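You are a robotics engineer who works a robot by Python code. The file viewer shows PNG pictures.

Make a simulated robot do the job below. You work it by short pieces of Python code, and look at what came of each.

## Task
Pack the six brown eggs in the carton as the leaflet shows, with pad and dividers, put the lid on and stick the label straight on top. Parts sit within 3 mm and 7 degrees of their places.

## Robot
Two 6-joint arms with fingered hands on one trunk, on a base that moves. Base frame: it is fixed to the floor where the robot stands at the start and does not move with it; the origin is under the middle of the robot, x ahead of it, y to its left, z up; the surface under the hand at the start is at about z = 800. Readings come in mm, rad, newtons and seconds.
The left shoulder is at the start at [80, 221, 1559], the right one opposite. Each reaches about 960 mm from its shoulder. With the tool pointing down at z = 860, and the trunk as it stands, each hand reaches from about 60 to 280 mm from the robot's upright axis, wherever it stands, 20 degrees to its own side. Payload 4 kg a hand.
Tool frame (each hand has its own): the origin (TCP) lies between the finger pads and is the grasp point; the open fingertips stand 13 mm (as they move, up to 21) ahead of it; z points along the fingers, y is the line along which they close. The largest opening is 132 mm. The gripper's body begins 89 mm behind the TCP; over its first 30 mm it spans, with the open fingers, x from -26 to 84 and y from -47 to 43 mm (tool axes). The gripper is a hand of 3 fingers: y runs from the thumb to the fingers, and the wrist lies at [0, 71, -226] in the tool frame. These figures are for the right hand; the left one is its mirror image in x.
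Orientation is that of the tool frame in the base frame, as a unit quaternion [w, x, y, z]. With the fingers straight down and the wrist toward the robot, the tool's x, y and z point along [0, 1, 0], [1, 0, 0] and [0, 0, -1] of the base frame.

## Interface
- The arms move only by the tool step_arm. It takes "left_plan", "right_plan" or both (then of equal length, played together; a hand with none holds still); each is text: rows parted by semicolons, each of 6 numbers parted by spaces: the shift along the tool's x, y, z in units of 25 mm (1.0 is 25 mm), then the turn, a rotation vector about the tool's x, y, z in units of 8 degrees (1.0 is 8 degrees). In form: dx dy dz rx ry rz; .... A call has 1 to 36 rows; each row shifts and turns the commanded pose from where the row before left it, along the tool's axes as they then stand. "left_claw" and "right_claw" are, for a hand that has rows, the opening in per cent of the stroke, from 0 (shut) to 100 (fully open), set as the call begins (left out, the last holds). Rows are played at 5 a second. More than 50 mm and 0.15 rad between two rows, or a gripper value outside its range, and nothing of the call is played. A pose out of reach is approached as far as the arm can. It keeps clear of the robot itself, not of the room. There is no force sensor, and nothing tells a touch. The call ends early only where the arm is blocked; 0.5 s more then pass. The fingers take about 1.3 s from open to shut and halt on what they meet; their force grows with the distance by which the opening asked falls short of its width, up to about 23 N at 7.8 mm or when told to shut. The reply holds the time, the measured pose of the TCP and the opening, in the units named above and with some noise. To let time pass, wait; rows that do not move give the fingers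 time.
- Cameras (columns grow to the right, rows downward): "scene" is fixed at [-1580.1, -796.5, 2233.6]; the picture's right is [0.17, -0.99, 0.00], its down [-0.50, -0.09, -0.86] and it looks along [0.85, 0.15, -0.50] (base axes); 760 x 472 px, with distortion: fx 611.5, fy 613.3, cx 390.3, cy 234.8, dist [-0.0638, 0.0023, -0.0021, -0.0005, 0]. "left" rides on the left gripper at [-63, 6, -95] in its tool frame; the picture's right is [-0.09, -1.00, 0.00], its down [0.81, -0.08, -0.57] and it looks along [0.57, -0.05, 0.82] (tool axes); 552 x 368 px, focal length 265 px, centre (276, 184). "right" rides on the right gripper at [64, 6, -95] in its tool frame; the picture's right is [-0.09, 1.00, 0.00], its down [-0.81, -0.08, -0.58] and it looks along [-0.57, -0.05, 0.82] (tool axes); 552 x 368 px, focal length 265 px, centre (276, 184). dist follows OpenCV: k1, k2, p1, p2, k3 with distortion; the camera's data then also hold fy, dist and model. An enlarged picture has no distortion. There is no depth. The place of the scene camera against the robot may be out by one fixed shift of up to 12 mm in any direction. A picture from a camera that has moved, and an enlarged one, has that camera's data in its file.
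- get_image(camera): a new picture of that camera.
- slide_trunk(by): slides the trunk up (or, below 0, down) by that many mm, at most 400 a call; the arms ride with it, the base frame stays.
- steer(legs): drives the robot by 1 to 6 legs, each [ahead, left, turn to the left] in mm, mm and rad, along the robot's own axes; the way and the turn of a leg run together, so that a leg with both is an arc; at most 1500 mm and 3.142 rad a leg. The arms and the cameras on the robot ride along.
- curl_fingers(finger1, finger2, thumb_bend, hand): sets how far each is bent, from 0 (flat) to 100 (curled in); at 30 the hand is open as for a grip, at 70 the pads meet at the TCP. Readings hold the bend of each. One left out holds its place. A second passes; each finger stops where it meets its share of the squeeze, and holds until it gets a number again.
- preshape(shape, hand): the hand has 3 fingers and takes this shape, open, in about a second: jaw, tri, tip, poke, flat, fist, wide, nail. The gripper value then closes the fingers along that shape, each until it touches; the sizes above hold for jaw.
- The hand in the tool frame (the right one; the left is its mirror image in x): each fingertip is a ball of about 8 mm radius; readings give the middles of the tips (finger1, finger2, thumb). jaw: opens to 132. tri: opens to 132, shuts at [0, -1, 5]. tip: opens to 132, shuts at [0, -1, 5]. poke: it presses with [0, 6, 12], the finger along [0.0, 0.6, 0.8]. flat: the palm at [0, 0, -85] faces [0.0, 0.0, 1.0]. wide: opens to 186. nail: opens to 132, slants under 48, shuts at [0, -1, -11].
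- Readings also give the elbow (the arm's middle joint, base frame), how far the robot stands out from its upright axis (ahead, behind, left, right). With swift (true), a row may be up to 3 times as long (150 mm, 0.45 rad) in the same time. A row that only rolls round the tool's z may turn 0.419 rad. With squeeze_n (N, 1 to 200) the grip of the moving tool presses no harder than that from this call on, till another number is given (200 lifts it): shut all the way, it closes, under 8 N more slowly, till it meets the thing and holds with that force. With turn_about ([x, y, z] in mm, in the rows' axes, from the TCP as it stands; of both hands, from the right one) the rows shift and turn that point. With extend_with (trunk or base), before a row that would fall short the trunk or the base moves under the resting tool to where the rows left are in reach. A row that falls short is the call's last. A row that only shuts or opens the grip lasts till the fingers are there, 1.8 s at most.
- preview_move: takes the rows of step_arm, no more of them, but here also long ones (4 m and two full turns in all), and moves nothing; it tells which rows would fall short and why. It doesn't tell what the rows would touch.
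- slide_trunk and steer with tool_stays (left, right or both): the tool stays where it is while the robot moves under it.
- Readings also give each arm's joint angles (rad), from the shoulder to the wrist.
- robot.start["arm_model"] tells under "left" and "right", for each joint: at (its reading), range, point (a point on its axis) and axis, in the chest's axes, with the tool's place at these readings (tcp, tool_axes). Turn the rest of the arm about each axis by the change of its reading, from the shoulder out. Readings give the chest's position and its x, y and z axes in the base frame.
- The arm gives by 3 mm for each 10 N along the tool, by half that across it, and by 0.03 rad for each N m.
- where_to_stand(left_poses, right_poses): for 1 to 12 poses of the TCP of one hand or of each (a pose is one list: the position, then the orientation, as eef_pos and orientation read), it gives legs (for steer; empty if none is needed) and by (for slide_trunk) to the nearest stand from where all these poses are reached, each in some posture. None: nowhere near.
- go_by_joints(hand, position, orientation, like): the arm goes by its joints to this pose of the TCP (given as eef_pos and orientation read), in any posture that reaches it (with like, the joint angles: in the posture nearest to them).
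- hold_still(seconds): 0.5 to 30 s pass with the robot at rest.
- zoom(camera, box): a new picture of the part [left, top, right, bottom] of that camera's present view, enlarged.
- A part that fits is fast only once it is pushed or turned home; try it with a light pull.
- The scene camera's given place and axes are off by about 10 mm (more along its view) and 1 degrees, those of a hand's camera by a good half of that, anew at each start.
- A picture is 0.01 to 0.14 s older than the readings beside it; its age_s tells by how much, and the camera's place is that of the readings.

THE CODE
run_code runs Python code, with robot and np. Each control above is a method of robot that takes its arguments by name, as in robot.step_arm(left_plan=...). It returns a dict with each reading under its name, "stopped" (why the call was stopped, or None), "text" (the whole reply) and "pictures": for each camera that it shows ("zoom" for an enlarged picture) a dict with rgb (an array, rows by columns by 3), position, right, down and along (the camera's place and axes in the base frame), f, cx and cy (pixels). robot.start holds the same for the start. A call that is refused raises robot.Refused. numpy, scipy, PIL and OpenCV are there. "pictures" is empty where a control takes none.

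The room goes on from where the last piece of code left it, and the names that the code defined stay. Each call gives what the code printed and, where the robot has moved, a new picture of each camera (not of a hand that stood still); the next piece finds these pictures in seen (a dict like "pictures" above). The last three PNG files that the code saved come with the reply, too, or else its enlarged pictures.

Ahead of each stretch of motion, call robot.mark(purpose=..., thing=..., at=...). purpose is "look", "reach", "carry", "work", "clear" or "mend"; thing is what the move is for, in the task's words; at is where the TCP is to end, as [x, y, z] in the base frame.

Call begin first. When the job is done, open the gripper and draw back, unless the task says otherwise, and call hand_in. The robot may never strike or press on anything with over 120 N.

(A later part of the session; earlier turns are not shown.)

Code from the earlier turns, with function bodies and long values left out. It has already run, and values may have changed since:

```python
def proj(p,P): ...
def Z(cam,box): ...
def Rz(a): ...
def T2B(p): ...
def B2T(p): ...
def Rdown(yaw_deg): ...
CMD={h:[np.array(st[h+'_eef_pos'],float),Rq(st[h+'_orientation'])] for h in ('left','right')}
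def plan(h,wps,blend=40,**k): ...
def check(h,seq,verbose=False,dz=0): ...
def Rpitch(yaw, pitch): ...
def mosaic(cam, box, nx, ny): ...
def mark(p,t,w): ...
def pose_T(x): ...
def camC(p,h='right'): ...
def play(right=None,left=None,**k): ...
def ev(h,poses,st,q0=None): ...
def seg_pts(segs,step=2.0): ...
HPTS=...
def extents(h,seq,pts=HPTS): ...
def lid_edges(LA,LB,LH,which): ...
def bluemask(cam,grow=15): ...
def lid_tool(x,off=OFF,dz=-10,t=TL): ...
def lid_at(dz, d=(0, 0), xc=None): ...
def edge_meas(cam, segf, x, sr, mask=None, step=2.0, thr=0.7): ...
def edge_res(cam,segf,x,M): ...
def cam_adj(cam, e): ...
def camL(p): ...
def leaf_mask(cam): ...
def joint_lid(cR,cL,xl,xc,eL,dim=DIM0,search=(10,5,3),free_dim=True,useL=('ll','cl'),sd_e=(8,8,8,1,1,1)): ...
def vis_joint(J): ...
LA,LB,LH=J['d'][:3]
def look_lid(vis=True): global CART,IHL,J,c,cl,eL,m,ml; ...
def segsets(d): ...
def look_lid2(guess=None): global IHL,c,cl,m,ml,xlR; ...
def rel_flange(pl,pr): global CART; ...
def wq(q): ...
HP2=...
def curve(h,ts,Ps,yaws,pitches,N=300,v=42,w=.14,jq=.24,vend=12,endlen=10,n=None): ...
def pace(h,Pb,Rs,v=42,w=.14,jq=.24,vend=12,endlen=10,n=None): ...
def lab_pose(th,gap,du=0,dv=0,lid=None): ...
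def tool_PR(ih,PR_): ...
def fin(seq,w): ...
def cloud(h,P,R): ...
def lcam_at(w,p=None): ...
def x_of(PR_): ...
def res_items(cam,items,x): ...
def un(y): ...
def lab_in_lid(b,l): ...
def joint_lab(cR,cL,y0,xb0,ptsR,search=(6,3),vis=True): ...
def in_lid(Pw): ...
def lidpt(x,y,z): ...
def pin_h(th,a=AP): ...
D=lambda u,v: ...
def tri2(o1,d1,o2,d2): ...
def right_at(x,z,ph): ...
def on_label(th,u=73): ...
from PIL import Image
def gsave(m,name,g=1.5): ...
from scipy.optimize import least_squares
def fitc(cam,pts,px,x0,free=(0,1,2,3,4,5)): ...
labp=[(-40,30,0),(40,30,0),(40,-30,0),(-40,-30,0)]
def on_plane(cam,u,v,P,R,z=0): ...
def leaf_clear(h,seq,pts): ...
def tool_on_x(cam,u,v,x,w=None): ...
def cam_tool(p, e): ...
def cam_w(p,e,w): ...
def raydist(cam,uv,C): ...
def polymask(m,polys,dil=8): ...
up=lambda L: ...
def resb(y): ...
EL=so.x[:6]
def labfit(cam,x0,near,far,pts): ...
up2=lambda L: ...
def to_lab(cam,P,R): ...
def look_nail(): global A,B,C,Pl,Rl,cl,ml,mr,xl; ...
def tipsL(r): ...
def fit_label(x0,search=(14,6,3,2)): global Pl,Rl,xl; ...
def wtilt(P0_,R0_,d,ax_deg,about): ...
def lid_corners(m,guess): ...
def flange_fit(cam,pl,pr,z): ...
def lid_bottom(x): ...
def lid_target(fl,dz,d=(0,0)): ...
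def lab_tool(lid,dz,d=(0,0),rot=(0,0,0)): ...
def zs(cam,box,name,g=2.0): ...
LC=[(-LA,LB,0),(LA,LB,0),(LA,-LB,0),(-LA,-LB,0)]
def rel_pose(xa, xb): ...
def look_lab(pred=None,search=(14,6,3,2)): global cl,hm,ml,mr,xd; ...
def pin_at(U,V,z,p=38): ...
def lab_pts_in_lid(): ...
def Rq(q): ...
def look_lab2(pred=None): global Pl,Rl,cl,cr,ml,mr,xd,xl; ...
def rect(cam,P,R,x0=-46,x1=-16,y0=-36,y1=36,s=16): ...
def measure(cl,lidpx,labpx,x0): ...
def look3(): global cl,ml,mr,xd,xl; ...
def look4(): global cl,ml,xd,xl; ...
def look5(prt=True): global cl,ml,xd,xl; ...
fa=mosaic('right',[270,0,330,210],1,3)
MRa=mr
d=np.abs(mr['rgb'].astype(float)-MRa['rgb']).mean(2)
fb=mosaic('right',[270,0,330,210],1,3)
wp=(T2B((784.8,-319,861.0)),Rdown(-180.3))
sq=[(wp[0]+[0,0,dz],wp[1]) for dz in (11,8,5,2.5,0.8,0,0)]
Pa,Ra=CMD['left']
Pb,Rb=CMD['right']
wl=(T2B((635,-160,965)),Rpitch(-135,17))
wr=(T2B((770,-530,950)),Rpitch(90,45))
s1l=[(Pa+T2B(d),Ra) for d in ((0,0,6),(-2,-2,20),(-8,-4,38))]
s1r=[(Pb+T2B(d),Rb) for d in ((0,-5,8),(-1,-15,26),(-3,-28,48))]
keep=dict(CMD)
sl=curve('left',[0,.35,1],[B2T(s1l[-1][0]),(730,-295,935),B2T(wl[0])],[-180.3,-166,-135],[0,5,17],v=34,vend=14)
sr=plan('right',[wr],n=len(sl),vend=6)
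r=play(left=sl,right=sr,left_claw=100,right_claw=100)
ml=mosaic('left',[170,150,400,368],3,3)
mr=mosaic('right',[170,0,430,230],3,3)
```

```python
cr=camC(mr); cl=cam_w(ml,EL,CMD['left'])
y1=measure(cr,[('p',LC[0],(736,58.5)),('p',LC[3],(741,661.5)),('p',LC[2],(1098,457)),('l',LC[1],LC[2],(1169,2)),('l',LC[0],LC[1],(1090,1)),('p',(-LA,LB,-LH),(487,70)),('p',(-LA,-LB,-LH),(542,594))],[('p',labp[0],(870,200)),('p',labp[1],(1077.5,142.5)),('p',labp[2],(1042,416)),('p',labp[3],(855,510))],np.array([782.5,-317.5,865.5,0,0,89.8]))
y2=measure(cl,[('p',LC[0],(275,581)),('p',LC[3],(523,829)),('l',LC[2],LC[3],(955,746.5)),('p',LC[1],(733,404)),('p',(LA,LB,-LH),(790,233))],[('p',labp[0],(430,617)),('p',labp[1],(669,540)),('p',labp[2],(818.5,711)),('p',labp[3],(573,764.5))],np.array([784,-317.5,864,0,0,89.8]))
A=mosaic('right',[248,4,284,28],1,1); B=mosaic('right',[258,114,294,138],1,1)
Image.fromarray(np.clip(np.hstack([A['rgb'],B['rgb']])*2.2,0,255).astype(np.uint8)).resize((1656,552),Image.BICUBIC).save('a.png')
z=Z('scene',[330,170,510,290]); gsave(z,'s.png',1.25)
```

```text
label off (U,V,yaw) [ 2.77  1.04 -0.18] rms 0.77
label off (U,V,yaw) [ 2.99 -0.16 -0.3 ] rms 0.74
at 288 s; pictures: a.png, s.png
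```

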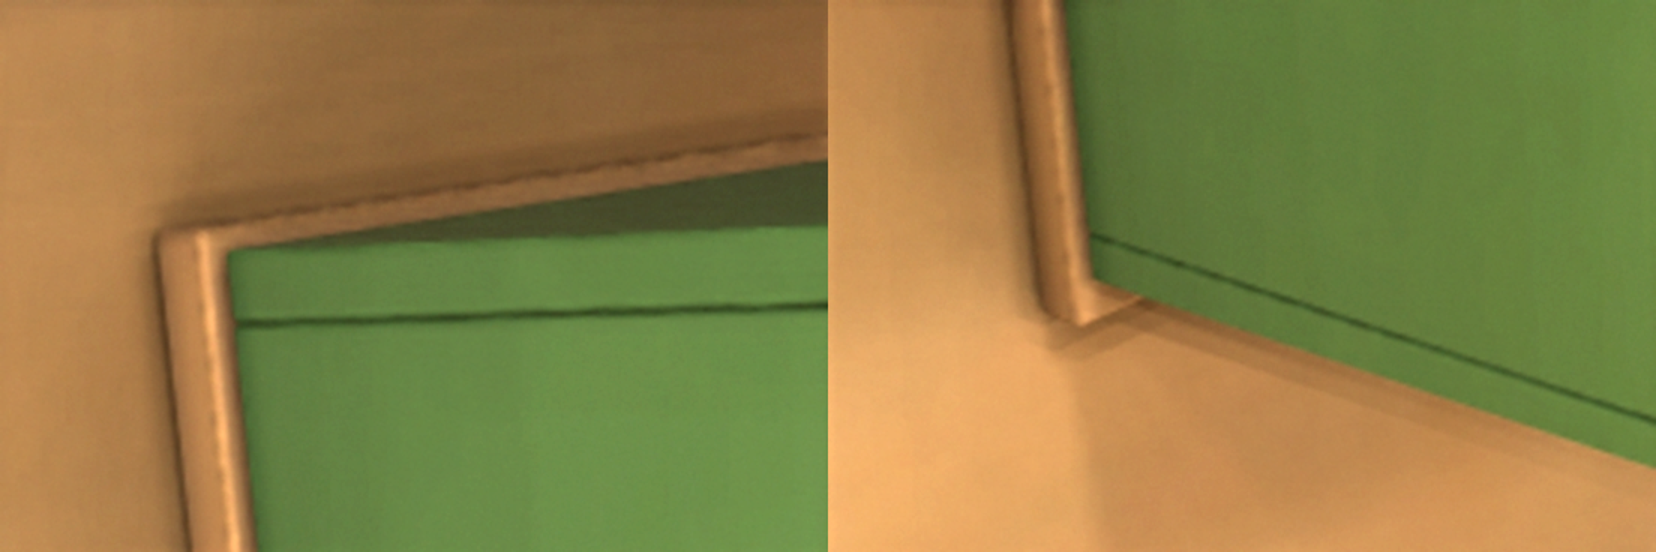

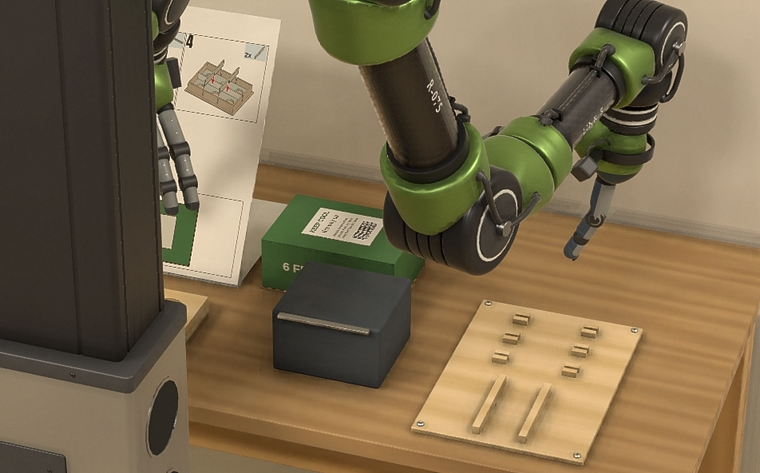

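```python
D1=(cr,[('p',LC[0],(736,58.5)),('p',LC[3],(741,661.5)),('p',LC[2],(1098,457)),('l',LC[1],LC[2],(1169,2)),('l',LC[0],LC[1],(1090,1)),('p',(-LA,LB,-LH),(487,70)),('p',(-LA,-LB,-LH),(542,594))],[('p',labp[0],(870,200)),('p',labp[1],(1077.5,142.5)),('p',labp[2],(1042,416)),('p',labp[3],(855,510))])
D2=(cl,[('p',LC[0],(275,581)),('p',LC[3],(523,829)),('l',LC[2],LC[3],(955,746.5)),('p',LC[1],(733,404)),('p',(LA,LB,-LH),(790,233))],[('p',labp[0],(430,617)),('p',labp[1],(669,540)),('p',labp[2],(818.5,711)),('p',labp[3],(573,764.5))])
def fj(y):
    r=[]; Q=Rz(np.radians(y[15])); o=np.array([y[13],-y[12],y[14]])
    for k,(cm,lidpx,lpx) in enumerate((D1,D2)):
        Pd,Rd=pose_T(y[6*k:6*k+6])
        for grp,T_ in ((lidpx,lambda q:Pd+Rd@np.array(q,float)),(lpx,lambda q:Pd+Rd@(o+Q@np.array(q,float)))):
            for it in grp:
                if it[0]=='p': r+=list(proj(cm,T_(it[1]))-np.array(it[2]))
                else:
                    a,b=proj(cm,T_(it[1])),proj(cm,T_(it[2]));n=np.array([b[1]-a[1],a[0]-b[0]]);r.append(n@(np.array(it[3])-a)/np.linalg.norm(n))
    return np.array(r)
s_=least_squares(fj,np.r_[y1[:6],y2[:6],2.5,0,.8,0]); print('label on lid: U,V,height,yaw',s_.x[12:],'rms %.2f'%np.sqrt(np.mean(s_.fun**2)))
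Pd,Rd=pose_T(s_.x[:6]); u15=lambda x,y:((x+.5)/1.5-.5,(y+.5)/1.5-.5)
for cm,f_,l_ in ((camC(A),u15(203,229),u15(228,250)),(camC(B),u15(1082-828,326),u15(1094-828,279))):
    print('flange corner - lid corner',(on_plane(cm,*f_,Pd,Rd,-LH)-on_plane(cm,*l_,Pd,Rd,-LH)).round(2))
```

```text
label on lid: U,V,height,yaw [ 2.6   0.32  0.97 -0.23] rms 0.68
flange corner - lid corner [-1.18  0.81  0.  ]
flange corner - lid corner [-1.1  -2.08  0.  ]
at 288 s; pictures: none, as the robot has not moved
```

Request:
hand_in()

```text
Handed in.
```

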